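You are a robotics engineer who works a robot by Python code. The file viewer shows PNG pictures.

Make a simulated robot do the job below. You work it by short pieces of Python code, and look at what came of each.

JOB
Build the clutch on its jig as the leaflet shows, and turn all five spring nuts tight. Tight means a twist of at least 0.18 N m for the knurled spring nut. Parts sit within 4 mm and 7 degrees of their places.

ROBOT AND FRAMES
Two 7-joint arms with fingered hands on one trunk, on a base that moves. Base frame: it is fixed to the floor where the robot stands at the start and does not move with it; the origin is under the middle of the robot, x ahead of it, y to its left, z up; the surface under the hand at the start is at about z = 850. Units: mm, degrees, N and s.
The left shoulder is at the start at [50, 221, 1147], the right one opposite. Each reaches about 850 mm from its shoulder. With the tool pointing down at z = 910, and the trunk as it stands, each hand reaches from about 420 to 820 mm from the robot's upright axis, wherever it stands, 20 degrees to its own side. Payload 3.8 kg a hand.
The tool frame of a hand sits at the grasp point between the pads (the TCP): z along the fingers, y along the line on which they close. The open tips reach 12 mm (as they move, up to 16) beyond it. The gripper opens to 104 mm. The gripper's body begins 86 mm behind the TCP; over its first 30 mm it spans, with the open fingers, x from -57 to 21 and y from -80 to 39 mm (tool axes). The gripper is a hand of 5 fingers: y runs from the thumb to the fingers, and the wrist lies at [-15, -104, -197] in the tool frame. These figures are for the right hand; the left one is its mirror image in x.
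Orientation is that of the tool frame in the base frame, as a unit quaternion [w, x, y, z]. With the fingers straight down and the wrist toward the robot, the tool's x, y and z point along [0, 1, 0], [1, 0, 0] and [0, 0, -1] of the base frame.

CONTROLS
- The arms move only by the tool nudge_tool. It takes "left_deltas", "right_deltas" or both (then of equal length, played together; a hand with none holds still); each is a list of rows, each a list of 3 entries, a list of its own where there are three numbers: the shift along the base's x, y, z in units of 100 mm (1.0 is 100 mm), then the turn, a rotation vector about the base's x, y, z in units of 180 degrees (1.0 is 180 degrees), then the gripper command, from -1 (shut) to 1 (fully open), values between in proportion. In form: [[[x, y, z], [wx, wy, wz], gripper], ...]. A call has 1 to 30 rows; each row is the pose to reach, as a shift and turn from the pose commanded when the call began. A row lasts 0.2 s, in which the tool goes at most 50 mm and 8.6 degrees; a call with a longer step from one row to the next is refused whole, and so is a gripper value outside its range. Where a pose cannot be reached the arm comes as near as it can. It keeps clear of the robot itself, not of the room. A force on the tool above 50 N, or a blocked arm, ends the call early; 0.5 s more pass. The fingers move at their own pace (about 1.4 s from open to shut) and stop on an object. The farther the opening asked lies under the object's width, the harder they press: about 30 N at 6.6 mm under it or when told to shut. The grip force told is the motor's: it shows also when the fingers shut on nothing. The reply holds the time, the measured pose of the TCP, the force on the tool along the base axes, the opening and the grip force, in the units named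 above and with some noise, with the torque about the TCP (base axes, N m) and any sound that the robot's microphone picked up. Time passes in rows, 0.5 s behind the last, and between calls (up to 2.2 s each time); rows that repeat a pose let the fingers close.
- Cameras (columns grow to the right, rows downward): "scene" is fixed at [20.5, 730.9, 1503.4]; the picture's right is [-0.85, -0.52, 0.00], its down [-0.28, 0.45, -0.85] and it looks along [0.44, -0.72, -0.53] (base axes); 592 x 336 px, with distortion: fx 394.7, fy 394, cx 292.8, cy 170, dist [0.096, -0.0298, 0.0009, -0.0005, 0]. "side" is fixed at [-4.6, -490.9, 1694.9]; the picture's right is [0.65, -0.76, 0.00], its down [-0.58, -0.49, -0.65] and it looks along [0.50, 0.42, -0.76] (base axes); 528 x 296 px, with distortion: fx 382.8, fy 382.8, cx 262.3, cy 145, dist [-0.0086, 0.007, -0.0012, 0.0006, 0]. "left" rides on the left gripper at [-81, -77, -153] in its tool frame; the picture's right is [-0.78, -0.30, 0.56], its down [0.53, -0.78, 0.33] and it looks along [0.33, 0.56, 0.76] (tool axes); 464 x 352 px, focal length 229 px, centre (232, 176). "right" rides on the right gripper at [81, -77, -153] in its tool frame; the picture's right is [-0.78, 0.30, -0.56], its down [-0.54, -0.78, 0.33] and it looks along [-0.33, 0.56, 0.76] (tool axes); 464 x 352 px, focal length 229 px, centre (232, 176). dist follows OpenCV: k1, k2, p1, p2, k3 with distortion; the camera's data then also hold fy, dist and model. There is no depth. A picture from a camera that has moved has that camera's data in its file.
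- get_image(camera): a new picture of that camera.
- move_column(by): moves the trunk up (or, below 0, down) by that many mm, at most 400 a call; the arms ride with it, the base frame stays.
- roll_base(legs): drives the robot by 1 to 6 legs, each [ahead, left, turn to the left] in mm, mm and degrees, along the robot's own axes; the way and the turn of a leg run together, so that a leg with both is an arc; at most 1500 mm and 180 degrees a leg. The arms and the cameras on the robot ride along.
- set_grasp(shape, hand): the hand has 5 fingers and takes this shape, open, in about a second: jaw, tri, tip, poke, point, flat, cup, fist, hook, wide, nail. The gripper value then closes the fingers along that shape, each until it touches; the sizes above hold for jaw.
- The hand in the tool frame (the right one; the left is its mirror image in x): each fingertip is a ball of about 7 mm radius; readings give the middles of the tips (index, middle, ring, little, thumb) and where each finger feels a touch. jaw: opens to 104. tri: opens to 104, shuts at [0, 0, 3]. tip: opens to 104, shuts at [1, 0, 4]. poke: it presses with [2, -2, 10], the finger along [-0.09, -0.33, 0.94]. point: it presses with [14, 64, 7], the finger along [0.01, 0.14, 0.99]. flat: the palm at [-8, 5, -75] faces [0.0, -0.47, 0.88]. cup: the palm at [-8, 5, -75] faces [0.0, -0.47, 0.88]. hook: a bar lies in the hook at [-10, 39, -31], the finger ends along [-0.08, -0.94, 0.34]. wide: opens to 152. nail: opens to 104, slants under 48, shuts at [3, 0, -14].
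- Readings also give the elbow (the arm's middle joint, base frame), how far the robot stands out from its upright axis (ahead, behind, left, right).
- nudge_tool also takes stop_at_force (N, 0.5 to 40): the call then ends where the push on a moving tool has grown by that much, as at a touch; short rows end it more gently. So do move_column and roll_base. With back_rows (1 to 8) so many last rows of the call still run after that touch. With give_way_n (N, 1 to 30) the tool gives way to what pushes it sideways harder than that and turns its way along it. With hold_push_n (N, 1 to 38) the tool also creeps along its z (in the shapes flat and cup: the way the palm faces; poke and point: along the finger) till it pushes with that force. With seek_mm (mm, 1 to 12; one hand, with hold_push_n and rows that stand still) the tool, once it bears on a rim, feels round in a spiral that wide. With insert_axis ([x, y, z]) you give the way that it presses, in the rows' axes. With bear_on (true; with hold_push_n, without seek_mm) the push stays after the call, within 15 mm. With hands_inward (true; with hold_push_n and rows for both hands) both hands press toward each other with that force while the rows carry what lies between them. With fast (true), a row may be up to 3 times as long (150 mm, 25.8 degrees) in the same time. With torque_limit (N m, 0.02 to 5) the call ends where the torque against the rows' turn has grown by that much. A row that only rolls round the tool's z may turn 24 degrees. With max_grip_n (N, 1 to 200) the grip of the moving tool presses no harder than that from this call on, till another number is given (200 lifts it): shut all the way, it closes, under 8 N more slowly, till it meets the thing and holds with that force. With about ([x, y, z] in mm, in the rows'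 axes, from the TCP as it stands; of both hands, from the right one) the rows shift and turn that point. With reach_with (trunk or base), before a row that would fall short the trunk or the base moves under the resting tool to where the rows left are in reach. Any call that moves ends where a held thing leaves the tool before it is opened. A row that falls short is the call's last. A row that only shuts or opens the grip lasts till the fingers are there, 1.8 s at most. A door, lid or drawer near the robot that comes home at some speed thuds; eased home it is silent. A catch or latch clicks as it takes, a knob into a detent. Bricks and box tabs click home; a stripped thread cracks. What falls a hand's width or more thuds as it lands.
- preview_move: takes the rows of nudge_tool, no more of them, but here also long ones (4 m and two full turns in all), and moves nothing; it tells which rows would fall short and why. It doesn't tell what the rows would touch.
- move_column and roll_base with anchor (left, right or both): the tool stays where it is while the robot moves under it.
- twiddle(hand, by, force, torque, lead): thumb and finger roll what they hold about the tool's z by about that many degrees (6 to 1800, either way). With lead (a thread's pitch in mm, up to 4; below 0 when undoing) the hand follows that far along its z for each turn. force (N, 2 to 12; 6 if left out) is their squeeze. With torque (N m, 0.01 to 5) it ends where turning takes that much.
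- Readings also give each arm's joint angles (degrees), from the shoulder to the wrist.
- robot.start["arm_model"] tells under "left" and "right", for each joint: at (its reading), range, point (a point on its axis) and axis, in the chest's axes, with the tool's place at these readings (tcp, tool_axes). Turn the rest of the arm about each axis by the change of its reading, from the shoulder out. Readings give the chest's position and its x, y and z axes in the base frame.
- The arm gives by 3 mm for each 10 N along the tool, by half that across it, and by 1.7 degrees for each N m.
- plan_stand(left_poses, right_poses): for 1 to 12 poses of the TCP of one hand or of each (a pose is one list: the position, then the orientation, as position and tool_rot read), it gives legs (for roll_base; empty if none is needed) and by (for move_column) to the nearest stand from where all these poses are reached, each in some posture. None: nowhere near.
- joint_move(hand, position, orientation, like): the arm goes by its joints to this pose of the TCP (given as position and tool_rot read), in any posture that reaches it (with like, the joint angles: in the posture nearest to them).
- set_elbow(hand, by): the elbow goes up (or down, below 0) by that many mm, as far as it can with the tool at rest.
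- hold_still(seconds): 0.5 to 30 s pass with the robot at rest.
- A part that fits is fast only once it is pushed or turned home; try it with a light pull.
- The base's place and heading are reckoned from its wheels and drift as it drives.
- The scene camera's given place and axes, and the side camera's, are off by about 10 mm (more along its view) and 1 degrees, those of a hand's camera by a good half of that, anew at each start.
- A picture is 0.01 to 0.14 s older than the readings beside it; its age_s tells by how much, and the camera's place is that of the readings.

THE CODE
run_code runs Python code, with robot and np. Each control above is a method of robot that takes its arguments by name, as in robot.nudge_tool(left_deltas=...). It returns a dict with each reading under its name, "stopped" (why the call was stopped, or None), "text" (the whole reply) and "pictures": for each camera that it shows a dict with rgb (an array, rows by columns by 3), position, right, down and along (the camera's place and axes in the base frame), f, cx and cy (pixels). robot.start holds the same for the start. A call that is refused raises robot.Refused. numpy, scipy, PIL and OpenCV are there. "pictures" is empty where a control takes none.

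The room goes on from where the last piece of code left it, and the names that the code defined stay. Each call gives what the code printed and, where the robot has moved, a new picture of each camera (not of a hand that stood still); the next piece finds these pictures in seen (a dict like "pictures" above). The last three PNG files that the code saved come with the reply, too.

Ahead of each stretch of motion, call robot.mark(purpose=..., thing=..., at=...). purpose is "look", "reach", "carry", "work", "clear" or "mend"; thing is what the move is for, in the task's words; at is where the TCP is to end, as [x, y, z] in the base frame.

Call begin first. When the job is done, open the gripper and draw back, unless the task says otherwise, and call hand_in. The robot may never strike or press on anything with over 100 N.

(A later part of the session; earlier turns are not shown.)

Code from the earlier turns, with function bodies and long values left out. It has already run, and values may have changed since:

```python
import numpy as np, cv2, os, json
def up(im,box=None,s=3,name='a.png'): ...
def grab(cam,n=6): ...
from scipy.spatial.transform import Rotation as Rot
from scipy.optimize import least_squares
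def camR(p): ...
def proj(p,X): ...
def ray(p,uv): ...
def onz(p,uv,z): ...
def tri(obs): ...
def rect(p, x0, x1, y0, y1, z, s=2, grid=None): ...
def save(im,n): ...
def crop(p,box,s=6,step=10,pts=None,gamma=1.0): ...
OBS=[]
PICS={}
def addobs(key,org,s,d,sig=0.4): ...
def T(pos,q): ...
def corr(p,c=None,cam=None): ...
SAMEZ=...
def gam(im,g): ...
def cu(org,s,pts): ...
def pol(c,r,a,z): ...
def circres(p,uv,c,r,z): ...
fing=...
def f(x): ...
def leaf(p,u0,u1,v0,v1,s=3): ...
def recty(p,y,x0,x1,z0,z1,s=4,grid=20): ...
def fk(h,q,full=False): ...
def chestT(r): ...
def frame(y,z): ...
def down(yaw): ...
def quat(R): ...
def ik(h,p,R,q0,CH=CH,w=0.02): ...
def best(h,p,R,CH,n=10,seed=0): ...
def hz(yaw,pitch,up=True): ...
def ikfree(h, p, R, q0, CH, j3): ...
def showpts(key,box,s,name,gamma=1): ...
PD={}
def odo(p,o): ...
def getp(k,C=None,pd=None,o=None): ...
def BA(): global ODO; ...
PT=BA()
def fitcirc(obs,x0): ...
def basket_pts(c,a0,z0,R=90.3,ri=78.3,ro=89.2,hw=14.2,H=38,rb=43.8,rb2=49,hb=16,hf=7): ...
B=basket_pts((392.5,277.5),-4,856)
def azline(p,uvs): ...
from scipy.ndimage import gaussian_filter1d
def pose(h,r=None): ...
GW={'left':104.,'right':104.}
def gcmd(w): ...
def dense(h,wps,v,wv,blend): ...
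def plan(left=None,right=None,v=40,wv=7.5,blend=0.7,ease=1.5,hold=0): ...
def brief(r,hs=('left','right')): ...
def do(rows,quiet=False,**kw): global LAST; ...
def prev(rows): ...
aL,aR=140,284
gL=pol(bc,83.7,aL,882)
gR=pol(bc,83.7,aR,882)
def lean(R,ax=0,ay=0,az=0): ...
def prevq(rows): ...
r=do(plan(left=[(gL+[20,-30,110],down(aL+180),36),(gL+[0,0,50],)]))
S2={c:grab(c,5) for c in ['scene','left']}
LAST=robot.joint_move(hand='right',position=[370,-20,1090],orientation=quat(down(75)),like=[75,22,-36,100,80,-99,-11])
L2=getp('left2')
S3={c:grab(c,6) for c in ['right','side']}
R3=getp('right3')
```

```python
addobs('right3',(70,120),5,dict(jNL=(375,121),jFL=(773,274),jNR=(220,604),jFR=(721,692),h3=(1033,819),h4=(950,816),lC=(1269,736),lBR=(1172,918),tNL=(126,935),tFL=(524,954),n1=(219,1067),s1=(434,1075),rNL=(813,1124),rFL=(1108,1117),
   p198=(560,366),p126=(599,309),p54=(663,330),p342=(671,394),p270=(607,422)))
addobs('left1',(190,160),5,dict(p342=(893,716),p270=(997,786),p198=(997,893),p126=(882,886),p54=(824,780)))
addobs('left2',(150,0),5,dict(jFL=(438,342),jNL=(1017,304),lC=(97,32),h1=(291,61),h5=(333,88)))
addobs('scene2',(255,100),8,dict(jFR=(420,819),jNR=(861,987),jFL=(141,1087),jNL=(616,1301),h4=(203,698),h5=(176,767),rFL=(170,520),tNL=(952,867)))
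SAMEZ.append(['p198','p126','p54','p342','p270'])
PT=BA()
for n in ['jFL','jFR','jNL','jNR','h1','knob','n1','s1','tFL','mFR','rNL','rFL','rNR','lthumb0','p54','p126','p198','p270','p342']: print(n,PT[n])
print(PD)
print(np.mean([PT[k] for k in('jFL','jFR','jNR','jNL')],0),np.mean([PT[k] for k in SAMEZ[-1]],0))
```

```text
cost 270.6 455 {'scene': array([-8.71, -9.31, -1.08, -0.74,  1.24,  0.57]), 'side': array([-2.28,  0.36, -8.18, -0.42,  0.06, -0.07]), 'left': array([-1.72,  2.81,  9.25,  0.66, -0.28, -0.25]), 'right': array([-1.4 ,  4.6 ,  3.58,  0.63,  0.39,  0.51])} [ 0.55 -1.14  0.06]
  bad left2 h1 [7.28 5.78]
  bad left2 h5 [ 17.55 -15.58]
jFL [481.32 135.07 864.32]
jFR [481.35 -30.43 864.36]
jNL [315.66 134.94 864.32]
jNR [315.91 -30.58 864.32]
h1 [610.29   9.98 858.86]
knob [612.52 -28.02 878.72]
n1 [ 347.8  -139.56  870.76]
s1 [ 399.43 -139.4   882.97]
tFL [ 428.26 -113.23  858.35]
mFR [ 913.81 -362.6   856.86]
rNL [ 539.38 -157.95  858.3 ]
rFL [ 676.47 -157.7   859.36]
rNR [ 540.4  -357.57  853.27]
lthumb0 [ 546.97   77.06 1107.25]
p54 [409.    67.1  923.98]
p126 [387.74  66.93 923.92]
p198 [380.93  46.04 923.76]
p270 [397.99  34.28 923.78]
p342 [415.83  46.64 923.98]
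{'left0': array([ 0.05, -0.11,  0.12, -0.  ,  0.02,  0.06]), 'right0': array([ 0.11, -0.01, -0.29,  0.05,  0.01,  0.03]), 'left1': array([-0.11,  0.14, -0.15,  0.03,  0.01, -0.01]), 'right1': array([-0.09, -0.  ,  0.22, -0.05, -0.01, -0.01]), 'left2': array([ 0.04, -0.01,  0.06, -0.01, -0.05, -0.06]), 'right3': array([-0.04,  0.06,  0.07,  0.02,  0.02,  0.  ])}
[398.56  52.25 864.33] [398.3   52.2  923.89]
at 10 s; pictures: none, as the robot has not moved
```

```python
OBS[:]=[o for o in OBS if not(o[0]=='left2' and o[1] in('h1','h5'))]
addobs('left2',(150,0),5,dict(h2=(291,61),h1=(333,88)))
PT=BA()
JC=np.mean([PT[k] for k in('jFL','jFR','jNR','jNL')],0)[:2]; print(JC,np.mean([PT[k] for k in SAMEZ[-1]],0))
L1=getp('left1'); L2=getp('left2'); R3=getp('right3'); sd=getp('side0'); sc=getp('scene0')
def ffix(obs,x0):
    s=least_squares(lambda x:np.concatenate([circres(p,uv,JC,x[0],x[1]) for p,uv in obs]),x0); return s.x,np.round(s.fun,1)
print('ped top',fitcirc([(L1,cu((190,160),5,[(647,715),(690,575),(870,492),(1100,562),(1250,730),(1303,900),(700,915)])),(R3,cu((70,120),5,[(365,400),(420,255),(550,207),(690,275),(745,410),(690,550),(560,600),(420,535)])),(L2,cu((150,0),5,[(531,120),(560,185),(640,212),(800,160),(950,50)])),(sc,cu((255,100),8,[(297,990),(380,1100),(520,1128),(660,1090),(728,990),(380,885)]))],[402,52,68,885]))
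print('journal base',fitcirc([(R3,cu((70,120),5,[(448,385),(480,470),(580,519),(465,305)])),(L2,cu((150,0),5,[(620,105),(690,124),(790,90),(870,30)])),(sc,cu((255,100),8,[(385,1000),(520,1066),(630,1025)]))],[402,52,43,885]))
print('journal top',fitcirc([(L1,cu((190,160),5,[(738,750),(775,645),(885,605)])),(R3,cu((70,120),5,[(465,385),(500,295),(580,261),(670,300),(706,400),(670,480),(590,506),(495,470)])),(L2,cu((150,0),5,[(583,25),(650,73),(740,45)])),(sc,cu((255,100),8,[(379,940),(430,1010),(520,1033),(610,1005),(649,945)]))],[402,52,43,900]))
# basket
o=(210,240)
fl2={-1:[(567,441),(549,482),(409,512),(411,472)],-2:[(812,756),(756,758),(727,592),(766,556)]}
def f(x):
    cx,cy,a0,hw,ri,ro,zt,R,z0=x; r=[]
    for cam,F,org,s_ in((sc,fing,o,11),(L2,fl2,(150,0),5)):
      for k,pts in F.items():
        a=a0+72*k
        M=np.array([pol((cx,cy),ro,a-hw,zt),pol((cx,cy),ri,a-hw,zt),pol((cx,cy),ri,a+hw,zt),pol((cx,cy),ro,a+hw,zt)])
        r.append((proj(cam,M)-cu(org,s_,pts)).ravel()*1.5)
    r.append(circres(sc,cu(o,11,[(230,850),(400,970),(620,1010),(850,970),(1030,830)]),(cx,cy),R,z0))
    r.append(circres(R3,cu((140,40),10,[(139,540),(190,740),(330,890),(500,985),(650,1018),(780,985)]),(cx,cy),R,z0))
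    r.append(circres(L2,cu((150,0),5,[(876,810),(850,930),(780,1070),(650,1190)]),(cx,cy),R,z0))
    return np.concatenate(r)
s=least_squares(f,[391,278,-4,14,79,88,895,90,856]); print(s.x, np.round(s.fun,1))
bc=s.x[:2]; BK=s.x
```

```text
cost 50.1 455 {'scene': array([-8.65, -9.63, -1.39, -0.72,  1.25,  0.6 ]), 'side': array([-2.16,  0.22, -8.35, -0.42,  0.08, -0.06]), 'left': array([-1.3 ,  2.93,  8.32,  0.72, -0.13, -0.19]), 'right': array([-1.57,  4.64,  3.45,  0.59,  0.38,  0.54])} [ 0.61 -0.93  0.04]
[398.39  52.44] [397.8   51.96 924.86]
ped top (array([398.33,  52.27,  67.09, 885.92]), array([-0.3,  0.5,  0.4,  1.6,  0.4,  0.6,  1.4, -0.1, -0.1,  0.4,  0.7,  0.2, -0.5,  0.1,  0.7,  0.5, -0.6,  0.3, -0.7, -0.8, -0.6,  1.5, -0.3, -2. ,  0.1, -3.5]))
journal base (array([397.32,  53.48,  42.5 , 888.  ]), array([-0.8, -0.2,  1. ,  2. ,  0.8,  0.7,  1.4,  1. , -1.9, -2.3, -1.7]))
journal top (array([398.16,  52.63,  41.69, 901.72]), array([-1.7, -1.2, -1.2, -0.1, -1.6, -0.3,  1.7,  0.7, -0. , -1.1,  2.2,  2. ,  0.9,  0.3, -0.7, -0.3,  0.9, -1. ,  0.5]))
[389.48 279.4   -4.07  14.34  78.19  88.54 895.05  88.74 853.71] [ 0.3  0.4 -0.2  0.1  0.7 -0.6  0.2  0.2 -0.  -0.7  0.4 -0.4  0.8  0.5 -0.3  1.2 -0.1 -0.  -0.  -0.4 -0.6  0.2 -0.1 -0.6 -1.  -0.2  0.2 -0.1  0.2  0.6 -1.2 -0.3 -0.4  0.1 -0.5 -0.2  0.5 -0.7  0.1
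  1.4  0.6 -0.5 -0.1  0.6 -1.2 -1.2  1.7  0.2  0.1 -0.9 -0.8  1.6  1.1 -0.4  2.  -0.2 -1.3  0.2  0.5  0.1 -1.6 -1.   0.4]
at 10 s; pictures: none, as the robot has not moved
```

```python
JC=np.array([398.3,52.3])
aL,aR=139.9,283.9
gL=pol(bc,83.4,aL,881); gR=pol(bc,83.4,aR,881)
RL=down(aL+180); RR_=lean(down(aR+180),-5)
robot.mark(purpose="reach",thing="clutch basket",at=[float(x) for x in gR])
rows=plan(left=[(gL+[0,0,40],RL,36),(gL,)],right=[(gR+[0,-45,95],RR_,36),(gR+[0,0,45],RR_,36,30),(gR,RR_,36,20)],blend=0.5)
prevq(rows)
r=do(rows)
```

```text
[12, 12] ['every row is in reach']
t 13.3 stopped: None
  left [324.1 331.4 880.9] z [ 0.  0. -1.] y [ 0.76 -0.65  0.  ] F [0.1, 0.2, -0.5] M [-0.02, 0.01, 0.01] w 34.3 gf 0.1 q [  0  45  21 120  71 -84 -28]
  right [410.3 199.5 880.3] z [-0.02  0.08 -1.  ] y [-0.24  0.97  0.08] F [0.4, -0.1, -0.5] M [-0.03, -0.01, 0.03] w 34.3 gf 0.1 q [ 83  -7 -78  46 105 -66 -60]
  > left joints allow a turn about the tool's z of: [170.0, -90.0]
  > right joints allow a turn about the tool's z of: [130.0, -10.0]
at 13 s; pictures: scene, right, left, side
```

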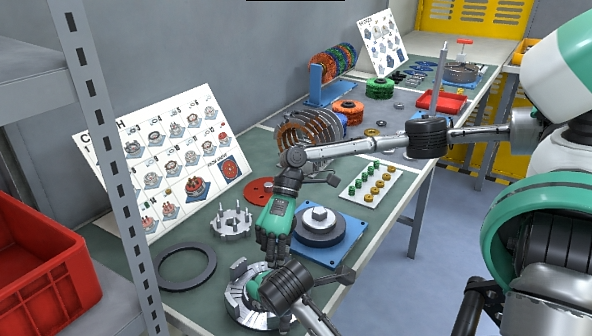

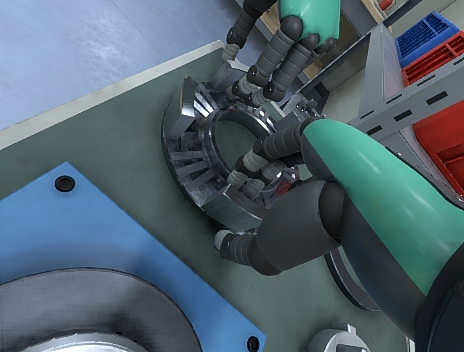

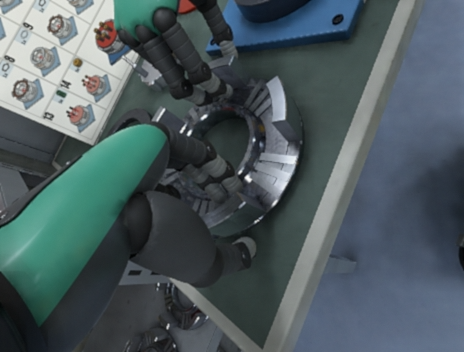

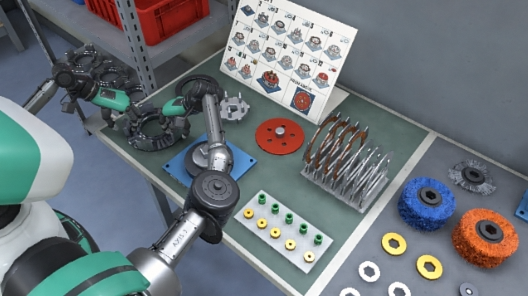

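```python
Z=[[0,0,0],[0,0,0]]
def grip(**w):
    return {h+'_deltas':[Z+[gcmd(v)]] for h,v in w.items()}
robot.mark(purpose="reach",thing="clutch basket",at=[float(x) for x in gR])
r=do(grip(left=0,right=0)); print(r['left_fingertips'],r['right_fingertips'])
GB={h:pose(h) for h in('left','right')}
robot.mark(purpose="carry",thing="clutch basket",at=[398,-31,915])
r=do({h+'_deltas':[[[0,0,z/100],[0,0,0],-1] for z in (3,9,17,24,26,26,26)] for h in('left','right')}); print(r['left_fingertips'],r['right_fingertips'])
```

```text
t 15.2 stopped: None
  left [324.7 333.4 881.1] z [ 0. -0. -1.] y [ 0.77 -0.64  0.  ] F [3.9, -0.1, 0.4] M [0.01, -0.04, 0.14] w 5.7 gf 29.8 q [  0  45  20 120  70 -84 -28]
  right [410.1 199.8 880.3] z [-0.02  0.08 -1.  ] y [-0.24  0.97  0.08] F [-2.7, 0.8, 0.3] M [0.0, 0.04, 0.0] w 5.9 gf 30.6 q [ 83  -7 -78  46 105 -66 -60]
  > left_mean force: [1.41, -0.45, 0.05]
  > left_touch: [[-10.9, 8.1, 3.7], [4.8, 7.8, 3.8], -, -, [-0.2, -4.3, 2.9]]
  > right_mean force: [-0.49, 1.1, 0.16]
  > right_touch: [[9.8, 7.0, 3.9], [-10.9, 6.9, 2.6], -, -, [0.3, -6.7, 2.9]]
  > left joints allow a turn about the tool's z of: [170.0, -90.0]
  > right joints allow a turn about the tool's z of: [130.0, -10.0]
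[[-10.6, 11.6, 4.3], [5.4, 11.4, 4.1], [25.0, -6.7, -59.6], [36.4, -7.6, -66.4], [-1.1, -8.9, 3.0]] [[10.0, 9.9, 3.8], [-11.4, 10.9, 3.4], [-24.7, -7.8, -61.0], [-35.7, -8.9, -67.3], [-0.3, -10.5, 2.2]]
t 16.8 stopped: None
  left [324.2 332.6 904.7] z [-0.01 -0.   -1.  ] y [ 0.76 -0.64 -0.  ] F [0.7, -2.5, -9.0] M [-0.04, 0.05, 0.05] w 5.0 gf 30.1 q [  3  47  21 121  73 -87 -25]
  right [410.  198.2 902.8] z [-0.03  0.08 -1.  ] y [-0.24  0.97  0.08] F [-0.8, 2.6, -8.9] M [-0.04, 0.16, -0.04] w 5.3 gf 30.5 q [ 89  -6 -84  48 114 -64 -59]
  > left_mean force: [1.89, -1.89, -9.11]
  > left_touch: [[-11.0, 8.7, 4.5], [6.8, 7.8, 4.2], -, -, [-2.6, -5.5, 3.2]]
  > right_mean force: [-1.54, 2.11, -8.49]
  > right_touch: [[10.1, 7.3, 3.6], [-11.1, 7.3, 3.5], -, -, [1.0, -6.3, 2.8]]
  > left joints allow a turn about the tool's z of: [170.0, -90.0]
  > right joints allow a turn about the tool's z of: [130.0, -10.0]
[[-10.6, 11.6, 4.3], [6.8, 11.4, 5.0], [25.0, -5.5, -66.6], [36.9, -6.0, -71.0], [-1.1, -8.9, 3.0]] [[10.0, 9.9, 3.8], [-11.4, 10.9, 3.4], [-25.0, -4.0, -65.1], [-36.8, -5.3, -70.5], [0.8, -10.3, 2.1]]
at 17 s; pictures: scene, right, left, side
```

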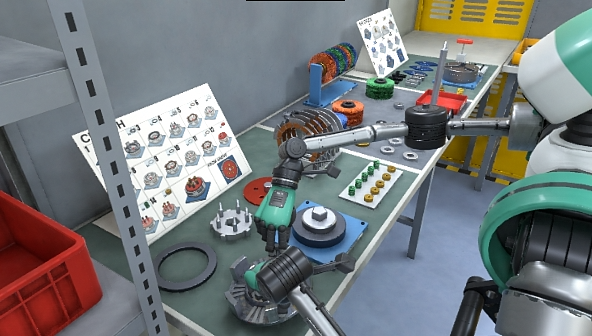

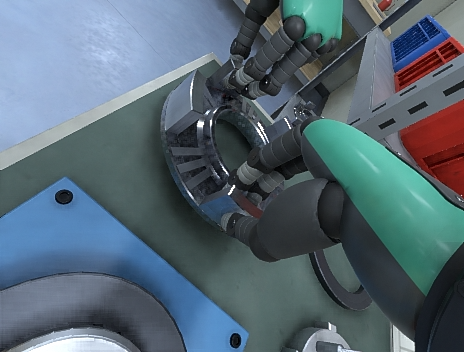

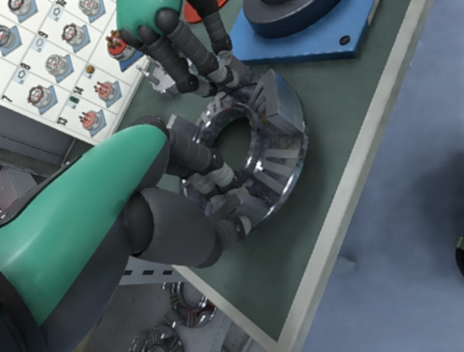

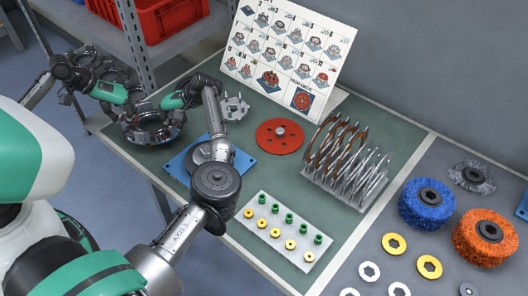

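```python
S4={c:grab(c,5) for c in ['right','left','side','scene']}
def cam(S,c): return corr(dict(S[c],cam=c))
def bmodel(R=88.7,ri=78.2,ro=88.5,hw=14.3,H=40,rb=43.8,rb2=49,hb=16.5):
    t=np.arange(0,360,5); c=(0,0); P=[pol(c,R,t,0),pol(c,rb,t,hb),pol(c,rb2,t,hb)]
    for k in range(5):
        a=72*k+np.linspace(-hw,hw,7); P+= [pol(c,ri,a,H),pol(c,ro,a,H)]
    return np.vstack(P)
BM=bmodel()
def bpose(tilt,dz):
    P=Rot.from_euler('z',-4.1,degrees=True).apply(BM)+[bc[0],bc[1],855]
    ax=(gL-gR); ax/=np.linalg.norm(ax); p0=(gL+gR)/2-[0,0,3.5]
    return Rot.from_rotvec(ax*np.radians(tilt)).apply(P-p0)+p0+[0,0,dz]
Bp=bpose(11,23)
save(np.hstack([crop(S4['right'],(150,50,300,250),4,pts=proj(cam(S4,'right'),Bp),gamma=0.7),crop(S4['left'],(160,50,320,250),4,pts=proj(cam(S4,'left'),Bp),gamma=0.7)]),'a.png')
save(np.hstack([crop(S4['scene'],(215,235,315,336),7,pts=proj(cam(S4,'scene'),Bp),gamma=0.7),crop(S4['side'],(110,70,200,171),7,pts=proj(cam(S4,'side'),Bp),gamma=0.7)]),'b.png')
```

```text
at 17 s; pictures: a.png, b.png
```

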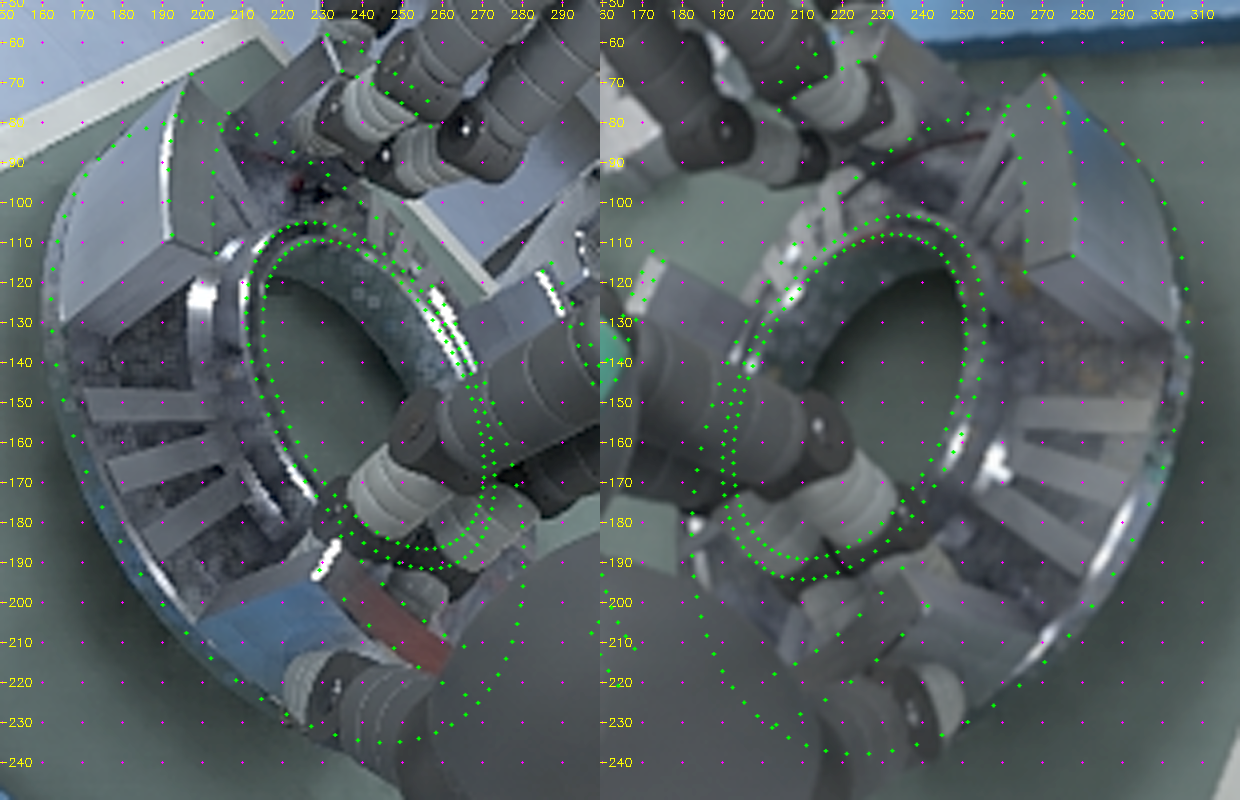

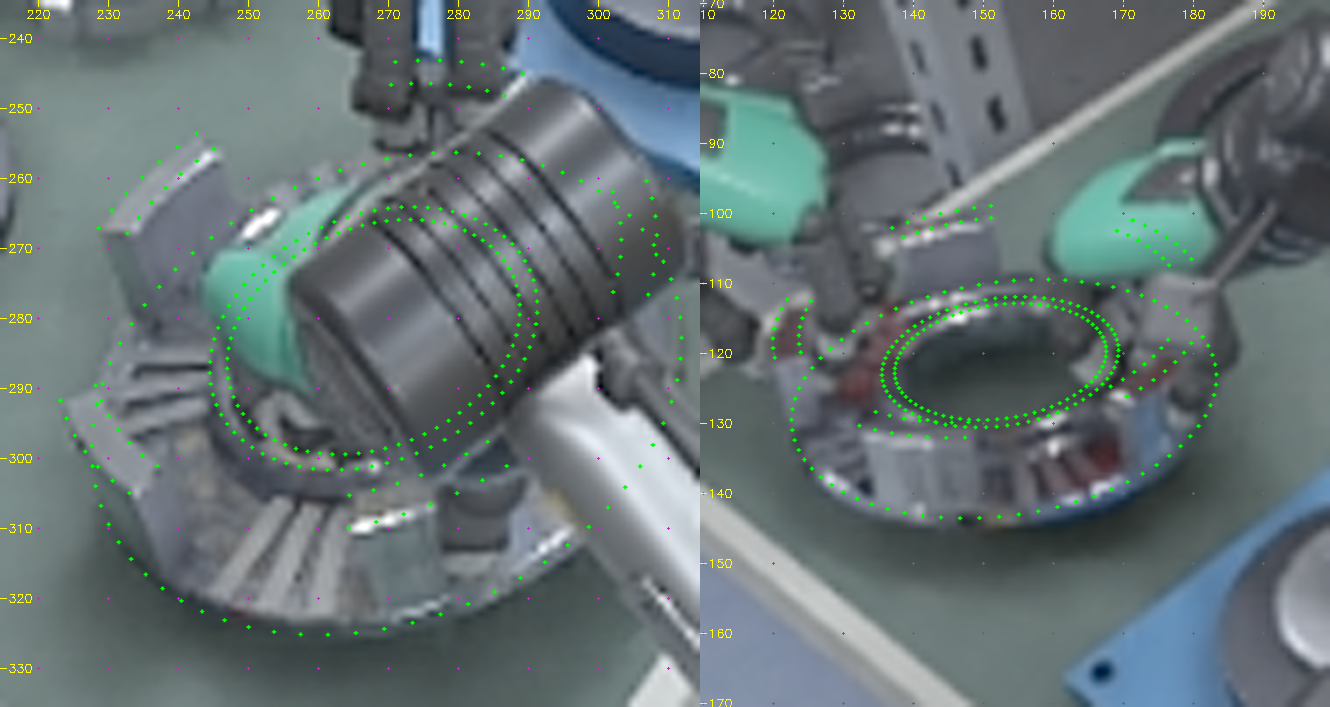

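```python
robot.mark(purpose="mend",thing="clutch basket",at=[float(x) for x in gL])
r=do({h+'_deltas':[[[0,0,-z/100],[0,0,0],-1] for z in (3,9,16,22,25,26,26)] for h in('left','right')})
r=do(grip(left=34,right=24))
S5={c:grab(c,5) for c in ['right','left','side','scene']}
Bp=bpose(0,0)
save(np.hstack([crop(S5['right'],(150,50,300,250),4,pts=proj(cam(S5,'right'),Bp),gamma=0.7),crop(S5['left'],(160,50,320,250),4,pts=proj(cam(S5,'left'),Bp),gamma=0.7)]),'a.png')
save(np.hstack([crop(S5['scene'],(215,235,315,336),7,pts=proj(cam(S5,'scene'),Bp),gamma=0.7),crop(S5['side'],(110,70,200,171),7,pts=proj(cam(S5,'side'),Bp),gamma=0.7)]),'b.png')
pj=pol(JC,81,126,915)
prevq(plan(left=[(gL+[0,0,35],),(gL+[0,0,35],down(50)),(gL,),(gL+[0,0,90],),(pj+[0,0,55],down(36)),(pj,)],v=50,wv=8.5,ease=0.1))
```

```text
t 18.7 stopped: None
  left [324.8 332.3 883.4] z [ 0.01  0.   -1.  ] y [ 0.76 -0.65  0.  ] F [2.4, -1.6, -4.6] M [0.08, -0.09, 0.03] w 5.3 gf 29.3 q [  0  46  20 120  70 -84 -27]
  right [410.2 198.5 881.3] z [-0.02  0.08 -1.  ] y [-0.24  0.97  0.08] F [-4.9, -0.6, -1.7] M [0.03, -0.02, -0.01] w 5.2 gf 29.9 q [ 87  -7 -84  47 113 -63 -61]
  > left_touch: [[-11.2, 7.9, 4.9], [7.1, 8.3, 4.2], -, -, [-1.3, -4.6, 3.5]]
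  > right_touch: [[6.7, 6.6, 4.5], [-9.5, 5.5, 2.5], -, -, [-1.4, -7.1, 3.3]]
  > left joints allow a turn about the tool's z of: [170.0, -90.0]
  > right joints allow a turn about the tool's z of: [130.0, -10.0]
t 21.3 stopped: None
  left [324.8 331.9 883.6] z [ 0.01  0.   -1.  ] y [ 0.76 -0.65  0.  ] F [-0.2, 0.3, -0.6] M [-0.01, 0.01, 0.0] w 33.3 gf 0.1 q [  0  46  20 120  70 -84 -27]
  right [409.5 199.2 882. ] z [-0.02  0.08 -1.  ] y [-0.24  0.97  0.08] F [0.0, -0.8, 0.7] M [0.0, 0.0, 0.04] w 24.2 gf 0.1 q [ 87  -6 -84  47 112 -63 -60]
  > left_mean force: [0.14, -0.16, -1.23]
  > right_mean force: [0.04, 0.25, -1.16]
  > left joints allow a turn about the tool's z of: [170.0, -90.0]
  > right joints allow a turn about the tool's z of: [130.0, -10.0]
[20] ['every row is in reach']
at 21 s; pictures: scene, right, left, side, a.png, b.png
```

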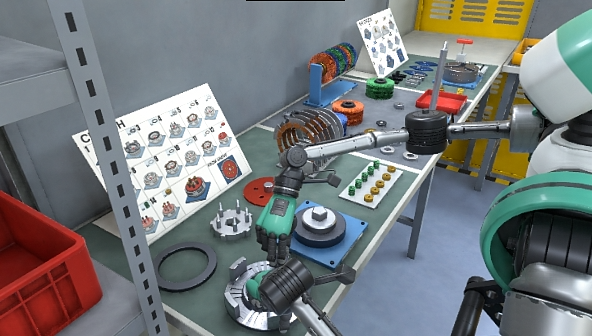

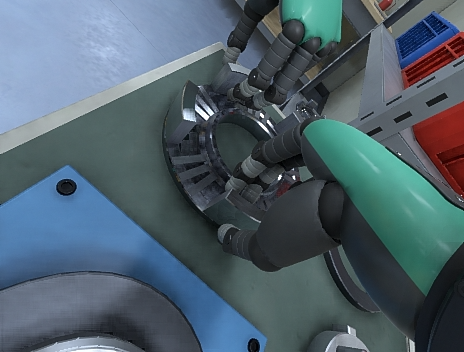

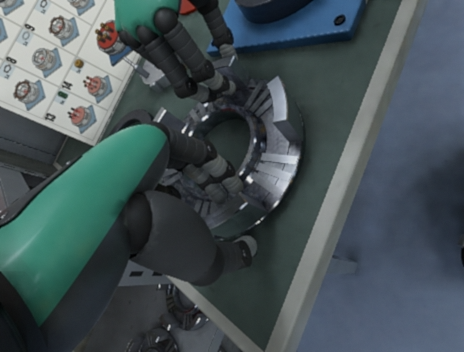

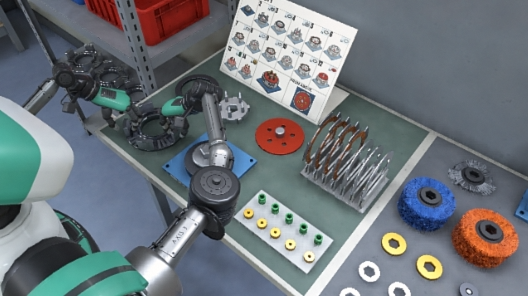

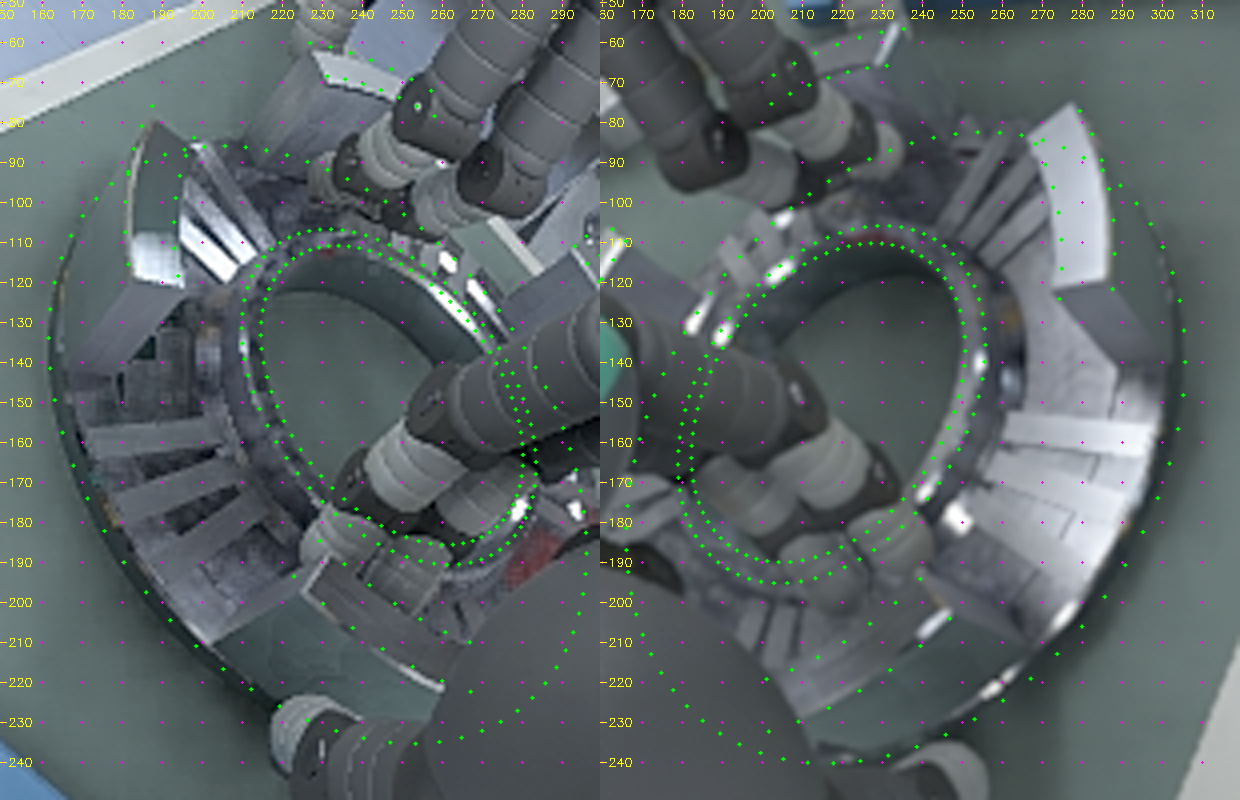

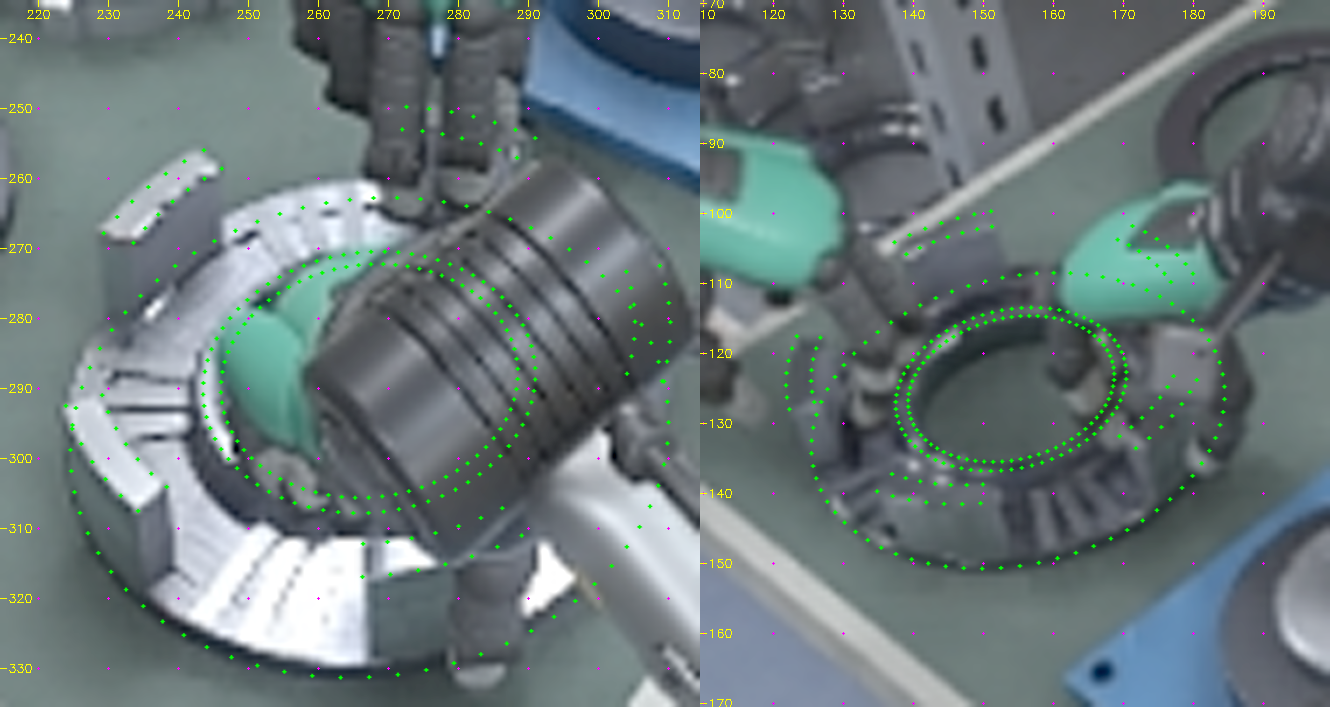

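```python
aR=290
gL=pol(bc,83.4*np.cos(np.radians(14.3))+1.0,aL,882); gR=pol(bc,83.4,aR,882)
robot.mark(purpose="mend",thing="clutch basket",at=[float(x) for x in gL])
pL,_=pose('left')
r=do(plan(left=[(pL+[0,0,30],None,None,20),(gL+[0,0,40],down(50),62)],right=[(gR,lean(down(108),-5),24)],blend=0.4))
LAST=robot.set_grasp(shape='tip',hand='left'); GW['left']=104; print(LAST['left_fingertips'])
r=do(plan(left=[(gL+[0,0,25],down(50),64,8),(gL,None,64,12)],hold=1)); print(r['left_fingertips'])
```

```text
t 25.1 stopped: None
  left [326.1 331.8 920. ] z [-0. -0. -1.] y [ 0.65  0.76 -0.  ] F [0.3, 0.1, -0.1] M [0.01, 0.0, 0.01] w 63.4 gf 0.1 q [  19   51   -8  134   22 -115   74]
  right [418.2 198.7 878.1] z [-0.02  0.09 -1.  ] y [-0.31  0.95  0.09] F [-0.4, -0.2, -0.2] M [0.04, 0.01, 0.04] w 24.2 gf 0.0 q [ 86 -12 -82  35 114 -68 -70]
  > left joints allow a turn about the tool's z of: [260.0, 0.0]
  > right joints allow a turn about the tool's z of: [140.0, 0.0]
[[-1.1, 58.4, 2.7], [9.2, -2.7, -44.3], [24.8, -6.8, -54.7], [36.7, -7.8, -61.5], [-0.3, -59.5, 2.6]]
t 28.4 stopped: None
  left [328.1 332.6 881.8] z [-0.01  0.   -1.  ] y [ 0.64  0.77 -0.  ] F [-0.2, 0.2, 0.8] M [-0.02, 0.02, 0.04] w 65.7 gf 0.1 q [  14   50  -10  132   18 -110   75]
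  > left joints allow a turn about the tool's z of: [260.0, -10.0]
[[0.4, 38.7, 3.6], [8.4, -4.2, -46.8], [24.8, -6.8, -54.7], [36.7, -7.8, -61.5], [0.0, -39.7, 3.1]]
at 28 s; pictures: scene, right, left, side
```

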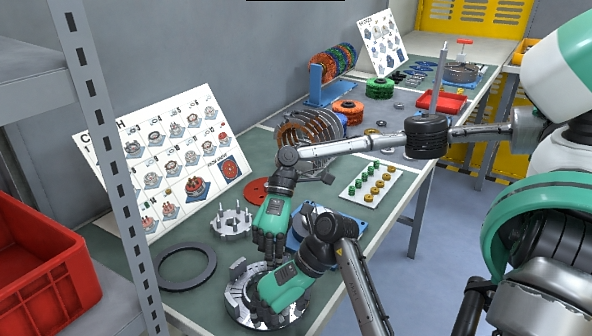

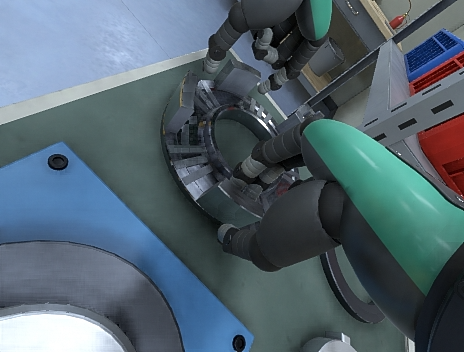

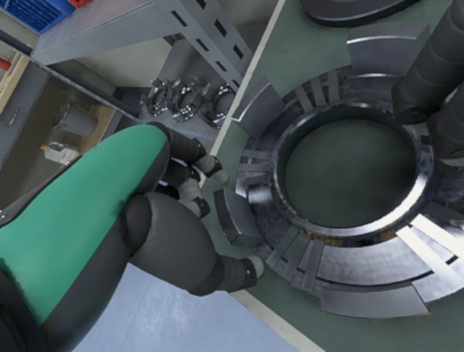

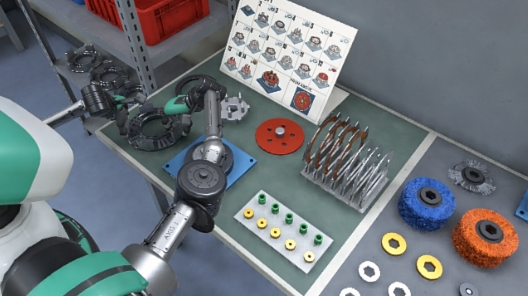

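```python
S6={c:grab(c,5) for c in ['left']}
L6=cam(S6,'left'); pL,RL=pose('left')
tips=np.array(LAST['left_fingertips'])[[0,4]]@RL.T+pL
save(crop(S6['left'],(190,10,464,330),4,pts=proj(L6,np.vstack([Bp,tips])),gamma=0.7),'a.png')
print(tips,[ (np.hypot(*(t[:2]-bc)),np.degrees(np.arctan2(*(t[:2]-bc)[::-1]))) for t in tips], LAST['chest position'],LAST['chest axes'])
def rigid(c,wps,hs=('left','right'),**kw):
    # wps: (shift of c, yaw)
    out={}
    for h in hs:
        p,R=pose(h); L=[]
        for w in wps:
            Q=Rot.from_euler('z',w[1],degrees=True).as_matrix() if np.isscalar(w[1]) else w[1]
            L.append((c+np.array(w[0])+Q@(p-c),Q@R))
        out[h]=L
    return out
def rigid_rows(c,wps,N,hs=('left','right'),blend=0.06,hold=0,g=None):
    c=np.array(c,float); W=np.array([[0,0,0,0,0,0]]+[list(w[0])+(list(w[1]) if not np.isscalar(w[1]) else [0,0,w[1]]) for w in wps],float)
    S=np.r_[0,np.cumsum(np.maximum(np.linalg.norm(np.diff(W[:,:3],axis=0),axis=1),1.5*np.linalg.norm(np.diff(W[:,3:],axis=0),axis=1)))]; n=400; s=np.linspace(0,S[-1],n+1)
    D=np.stack([np.interp(s,S,W[:,k]) for k in range(6)],1)
    if blend>0: D=gaussian_filter1d(np.vstack([2*D[0]-D[:0:-1],D,2*D[-1]-D[-2::-1]]),blend*n,axis=0)[n:2*n+1]
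    t=np.arange(1,N+1)/N; u=list(t*t*(3-2*t))+[1.]*hold; out={}
    for h in hs:
        p,R=pose(h); rows=[]
        for ui in u:
            x=np.array([np.interp(ui*S[-1],s,D[:,k]) for k in range(6)]); Q=Rot.from_rotvec(np.radians(x[3:]))
            rows.append([((x[:3]+Q.apply(p-c)-(p-c))/100).tolist(),(x[3:]/180).tolist(),gcmd(GW[h] if g is None else g)])
        out[h+'_deltas']=rows
    return out
dj=JC-bc
prevq(rigid_rows([*bc,855],[((0,0,30),0),((0,-10,85),-1),((*dj,85),-14),((*dj,30),-14)],25))
```

```text
[[352.53 362.6  878.05]
 [302.68 302.09 878.86]] [(np.float64(91.04169558737028), np.float64(113.94513036644814)), (np.float64(89.7092448635002), np.float64(165.34864457472875))] [-87.7, 0.4, 1152.0] [[0.99, -0.0011, -0.1408], [0.0011, 1.0, -0.0001], [0.1408, 0.0, 0.99]]
[25, 25] ['every row is in reach']
at 28 s; pictures: scene, side, a.png
```

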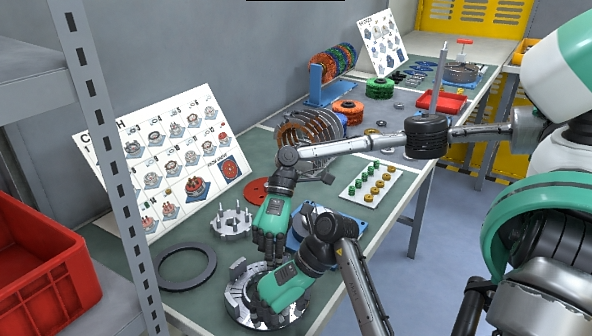

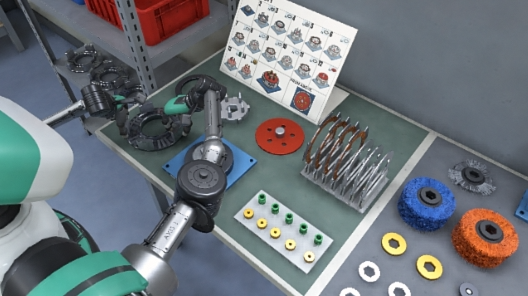

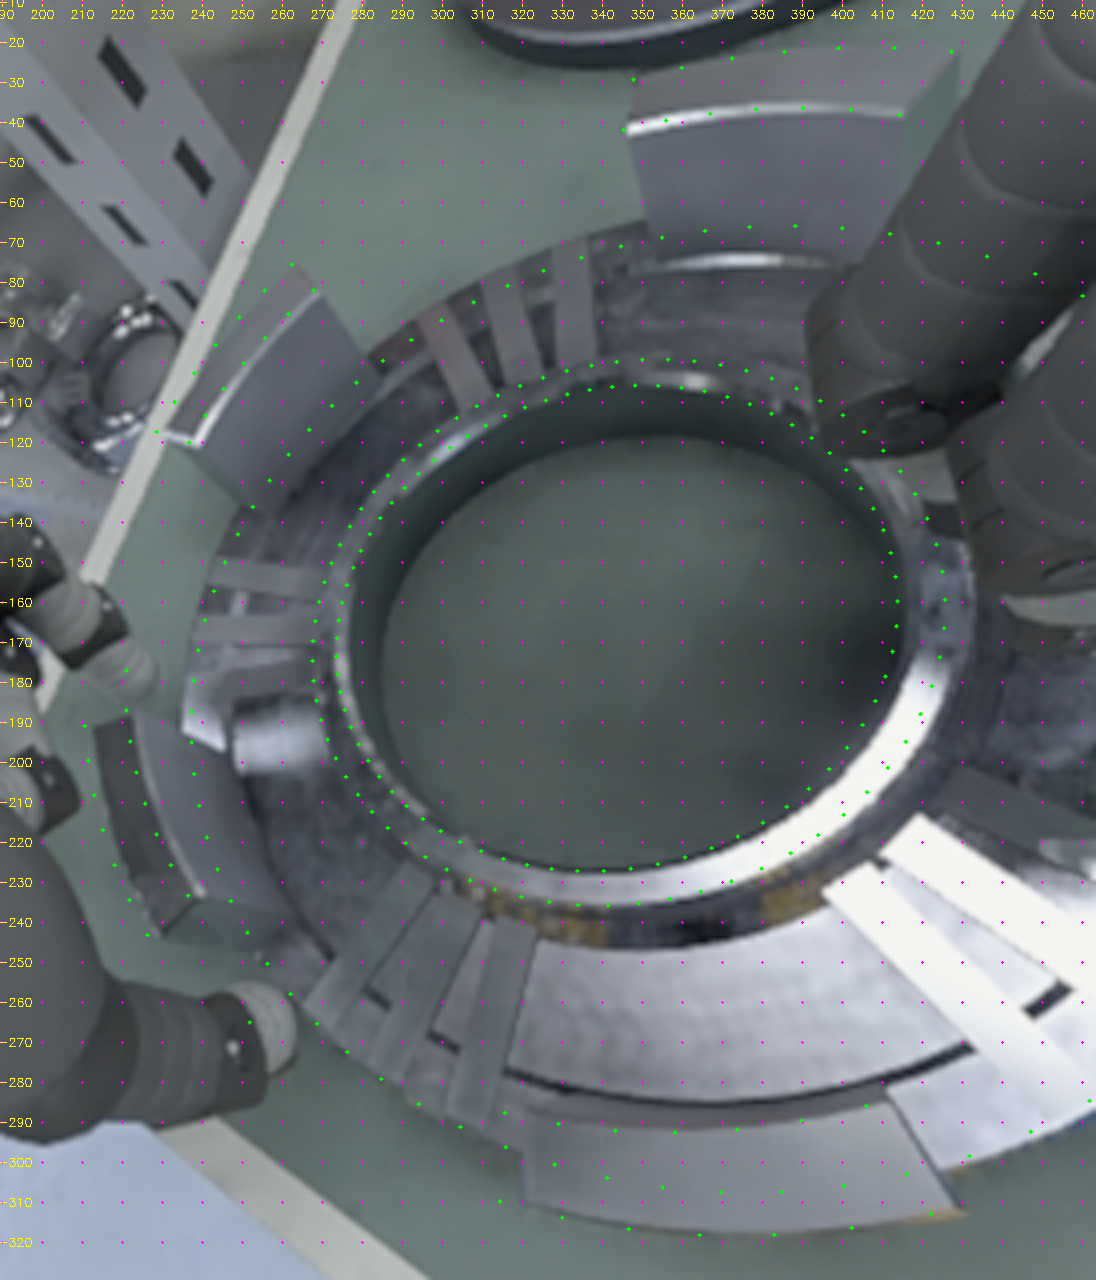

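```python
robot.mark(purpose="mend",thing="clutch basket",at=[float(x) for x in gL])
r=do(grip(left=0,right=0)); print(r['left_fingertips'],r['right_fingertips'])
GB={h:pose(h) for h in('left','right')}
robot.mark(purpose="carry",thing="clutch basket",at=[407,-31,912])
r=do({h+'_deltas':[[[0,0,z/100],[0,0,0],-1] for z in (3,9,17,24,26,26,26)] for h in('left','right')}); print(r['left_fingertips'],r['right_fingertips'])
S7={c:grab(c,4) for c in ['left','side']}
L7=cam(S7,'left'); pL,RL=pose('left'); dL=pL-GB['left'][0]
save(crop(S7['left'],(190,10,464,330),4,pts=proj(L7,Bp+dL),gamma=0.7),'a.png')
```

```text
t 30.1 stopped: None
  left [328.4 332.8 881.3] z [-0.01  0.   -1.  ] y [ 0.64  0.77 -0.  ] F [1.1, -1.1, 0.5] M [0.01, -0.02, 0.02] w 36.2 gf 30.5 q [  14   50  -10  132   18 -110   75]
  right [420.3 200.4 879.4] z [-0.02  0.09 -1.  ] y [-0.31  0.95  0.09] F [1.2, 1.4, 0.2] M [0.01, 0.02, -0.06] w 7.1 gf 30.4 q [ 86 -12 -82  35 114 -68 -70]
  > left_mean force: [0.02, 0.16, 0.18]
  > left_touch: [[0.3, 19.8, 3.6], -, -, -, [0.4, -22.0, 3.4]]
  > right_mean force: [0.09, 0.69, 0.16]
  > right_touch: [[10.3, 8.0, 2.7], [-5.4, 6.6, 3.3], -, -, [1.1, -4.4, 3.2]]
  > left joints allow a turn about the tool's z of: [260.0, -10.0]
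  > right joints allow a turn about the tool's z of: [140.0, 0.0]
[[-1.4, 22.3, 3.4], [8.8, -4.0, -49.0], [24.7, -7.2, -58.8], [36.1, -7.9, -63.4], [-0.5, -26.7, 3.1]] [[8.7, 11.6, 3.1], [-6.4, 11.2, 3.9], [-24.6, -8.0, -60.5], [-35.3, -8.0, -66.1], [0.9, -8.7, 1.9]]
t 31.7 stopped: None
  left [330.6 332.6 907.5] z [-0.01 -0.01 -1.  ] y [ 0.64  0.77 -0.01] F [1.8, -1.9, -9.6] M [-0.23, 0.21, -0.06] w 31.3 gf 30.2 q [  18   51   -9  133   22 -114   74]
  right [419.7 201.4 904.2] z [-0.03  0.08 -1.  ] y [-0.31  0.95  0.09] F [-2.0, 3.2, -10.8] M [-0.02, 0.08, 0.04] w 7.2 gf 30.2 q [ 89 -12 -81  37 114 -70 -67]
  > left_mean force: [1.83, -1.99, -9.38]
  > left_touch: [[-0.4, 21.4, 4.0], -, -, -, [2.8, -20.7, 3.3]]
  > right_mean force: [-1.99, 2.08, -10.43]
  > right_touch: [[8.6, 9.7, 3.4], [-11.4, 8.9, 3.3], -, -, [-0.1, -4.0, 2.7]]
  > left joints allow a turn about the tool's z of: [260.0, -10.0]
  > right joints allow a turn about the tool's z of: [140.0, 0.0]
[[-1.4, 24.3, 4.6], [8.7, -2.5, -58.4], [24.6, -5.3, -65.6], [36.7, -6.4, -71.1], [0.0, -24.8, 2.9]] [[8.4, 13.1, 4.1], [-11.2, 11.6, 4.6], [-24.6, -5.0, -66.0], [-37.3, -5.8, -70.1], [0.3, -9.0, 1.9]]
at 32 s; pictures: scene, right, left, side, a.png
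```

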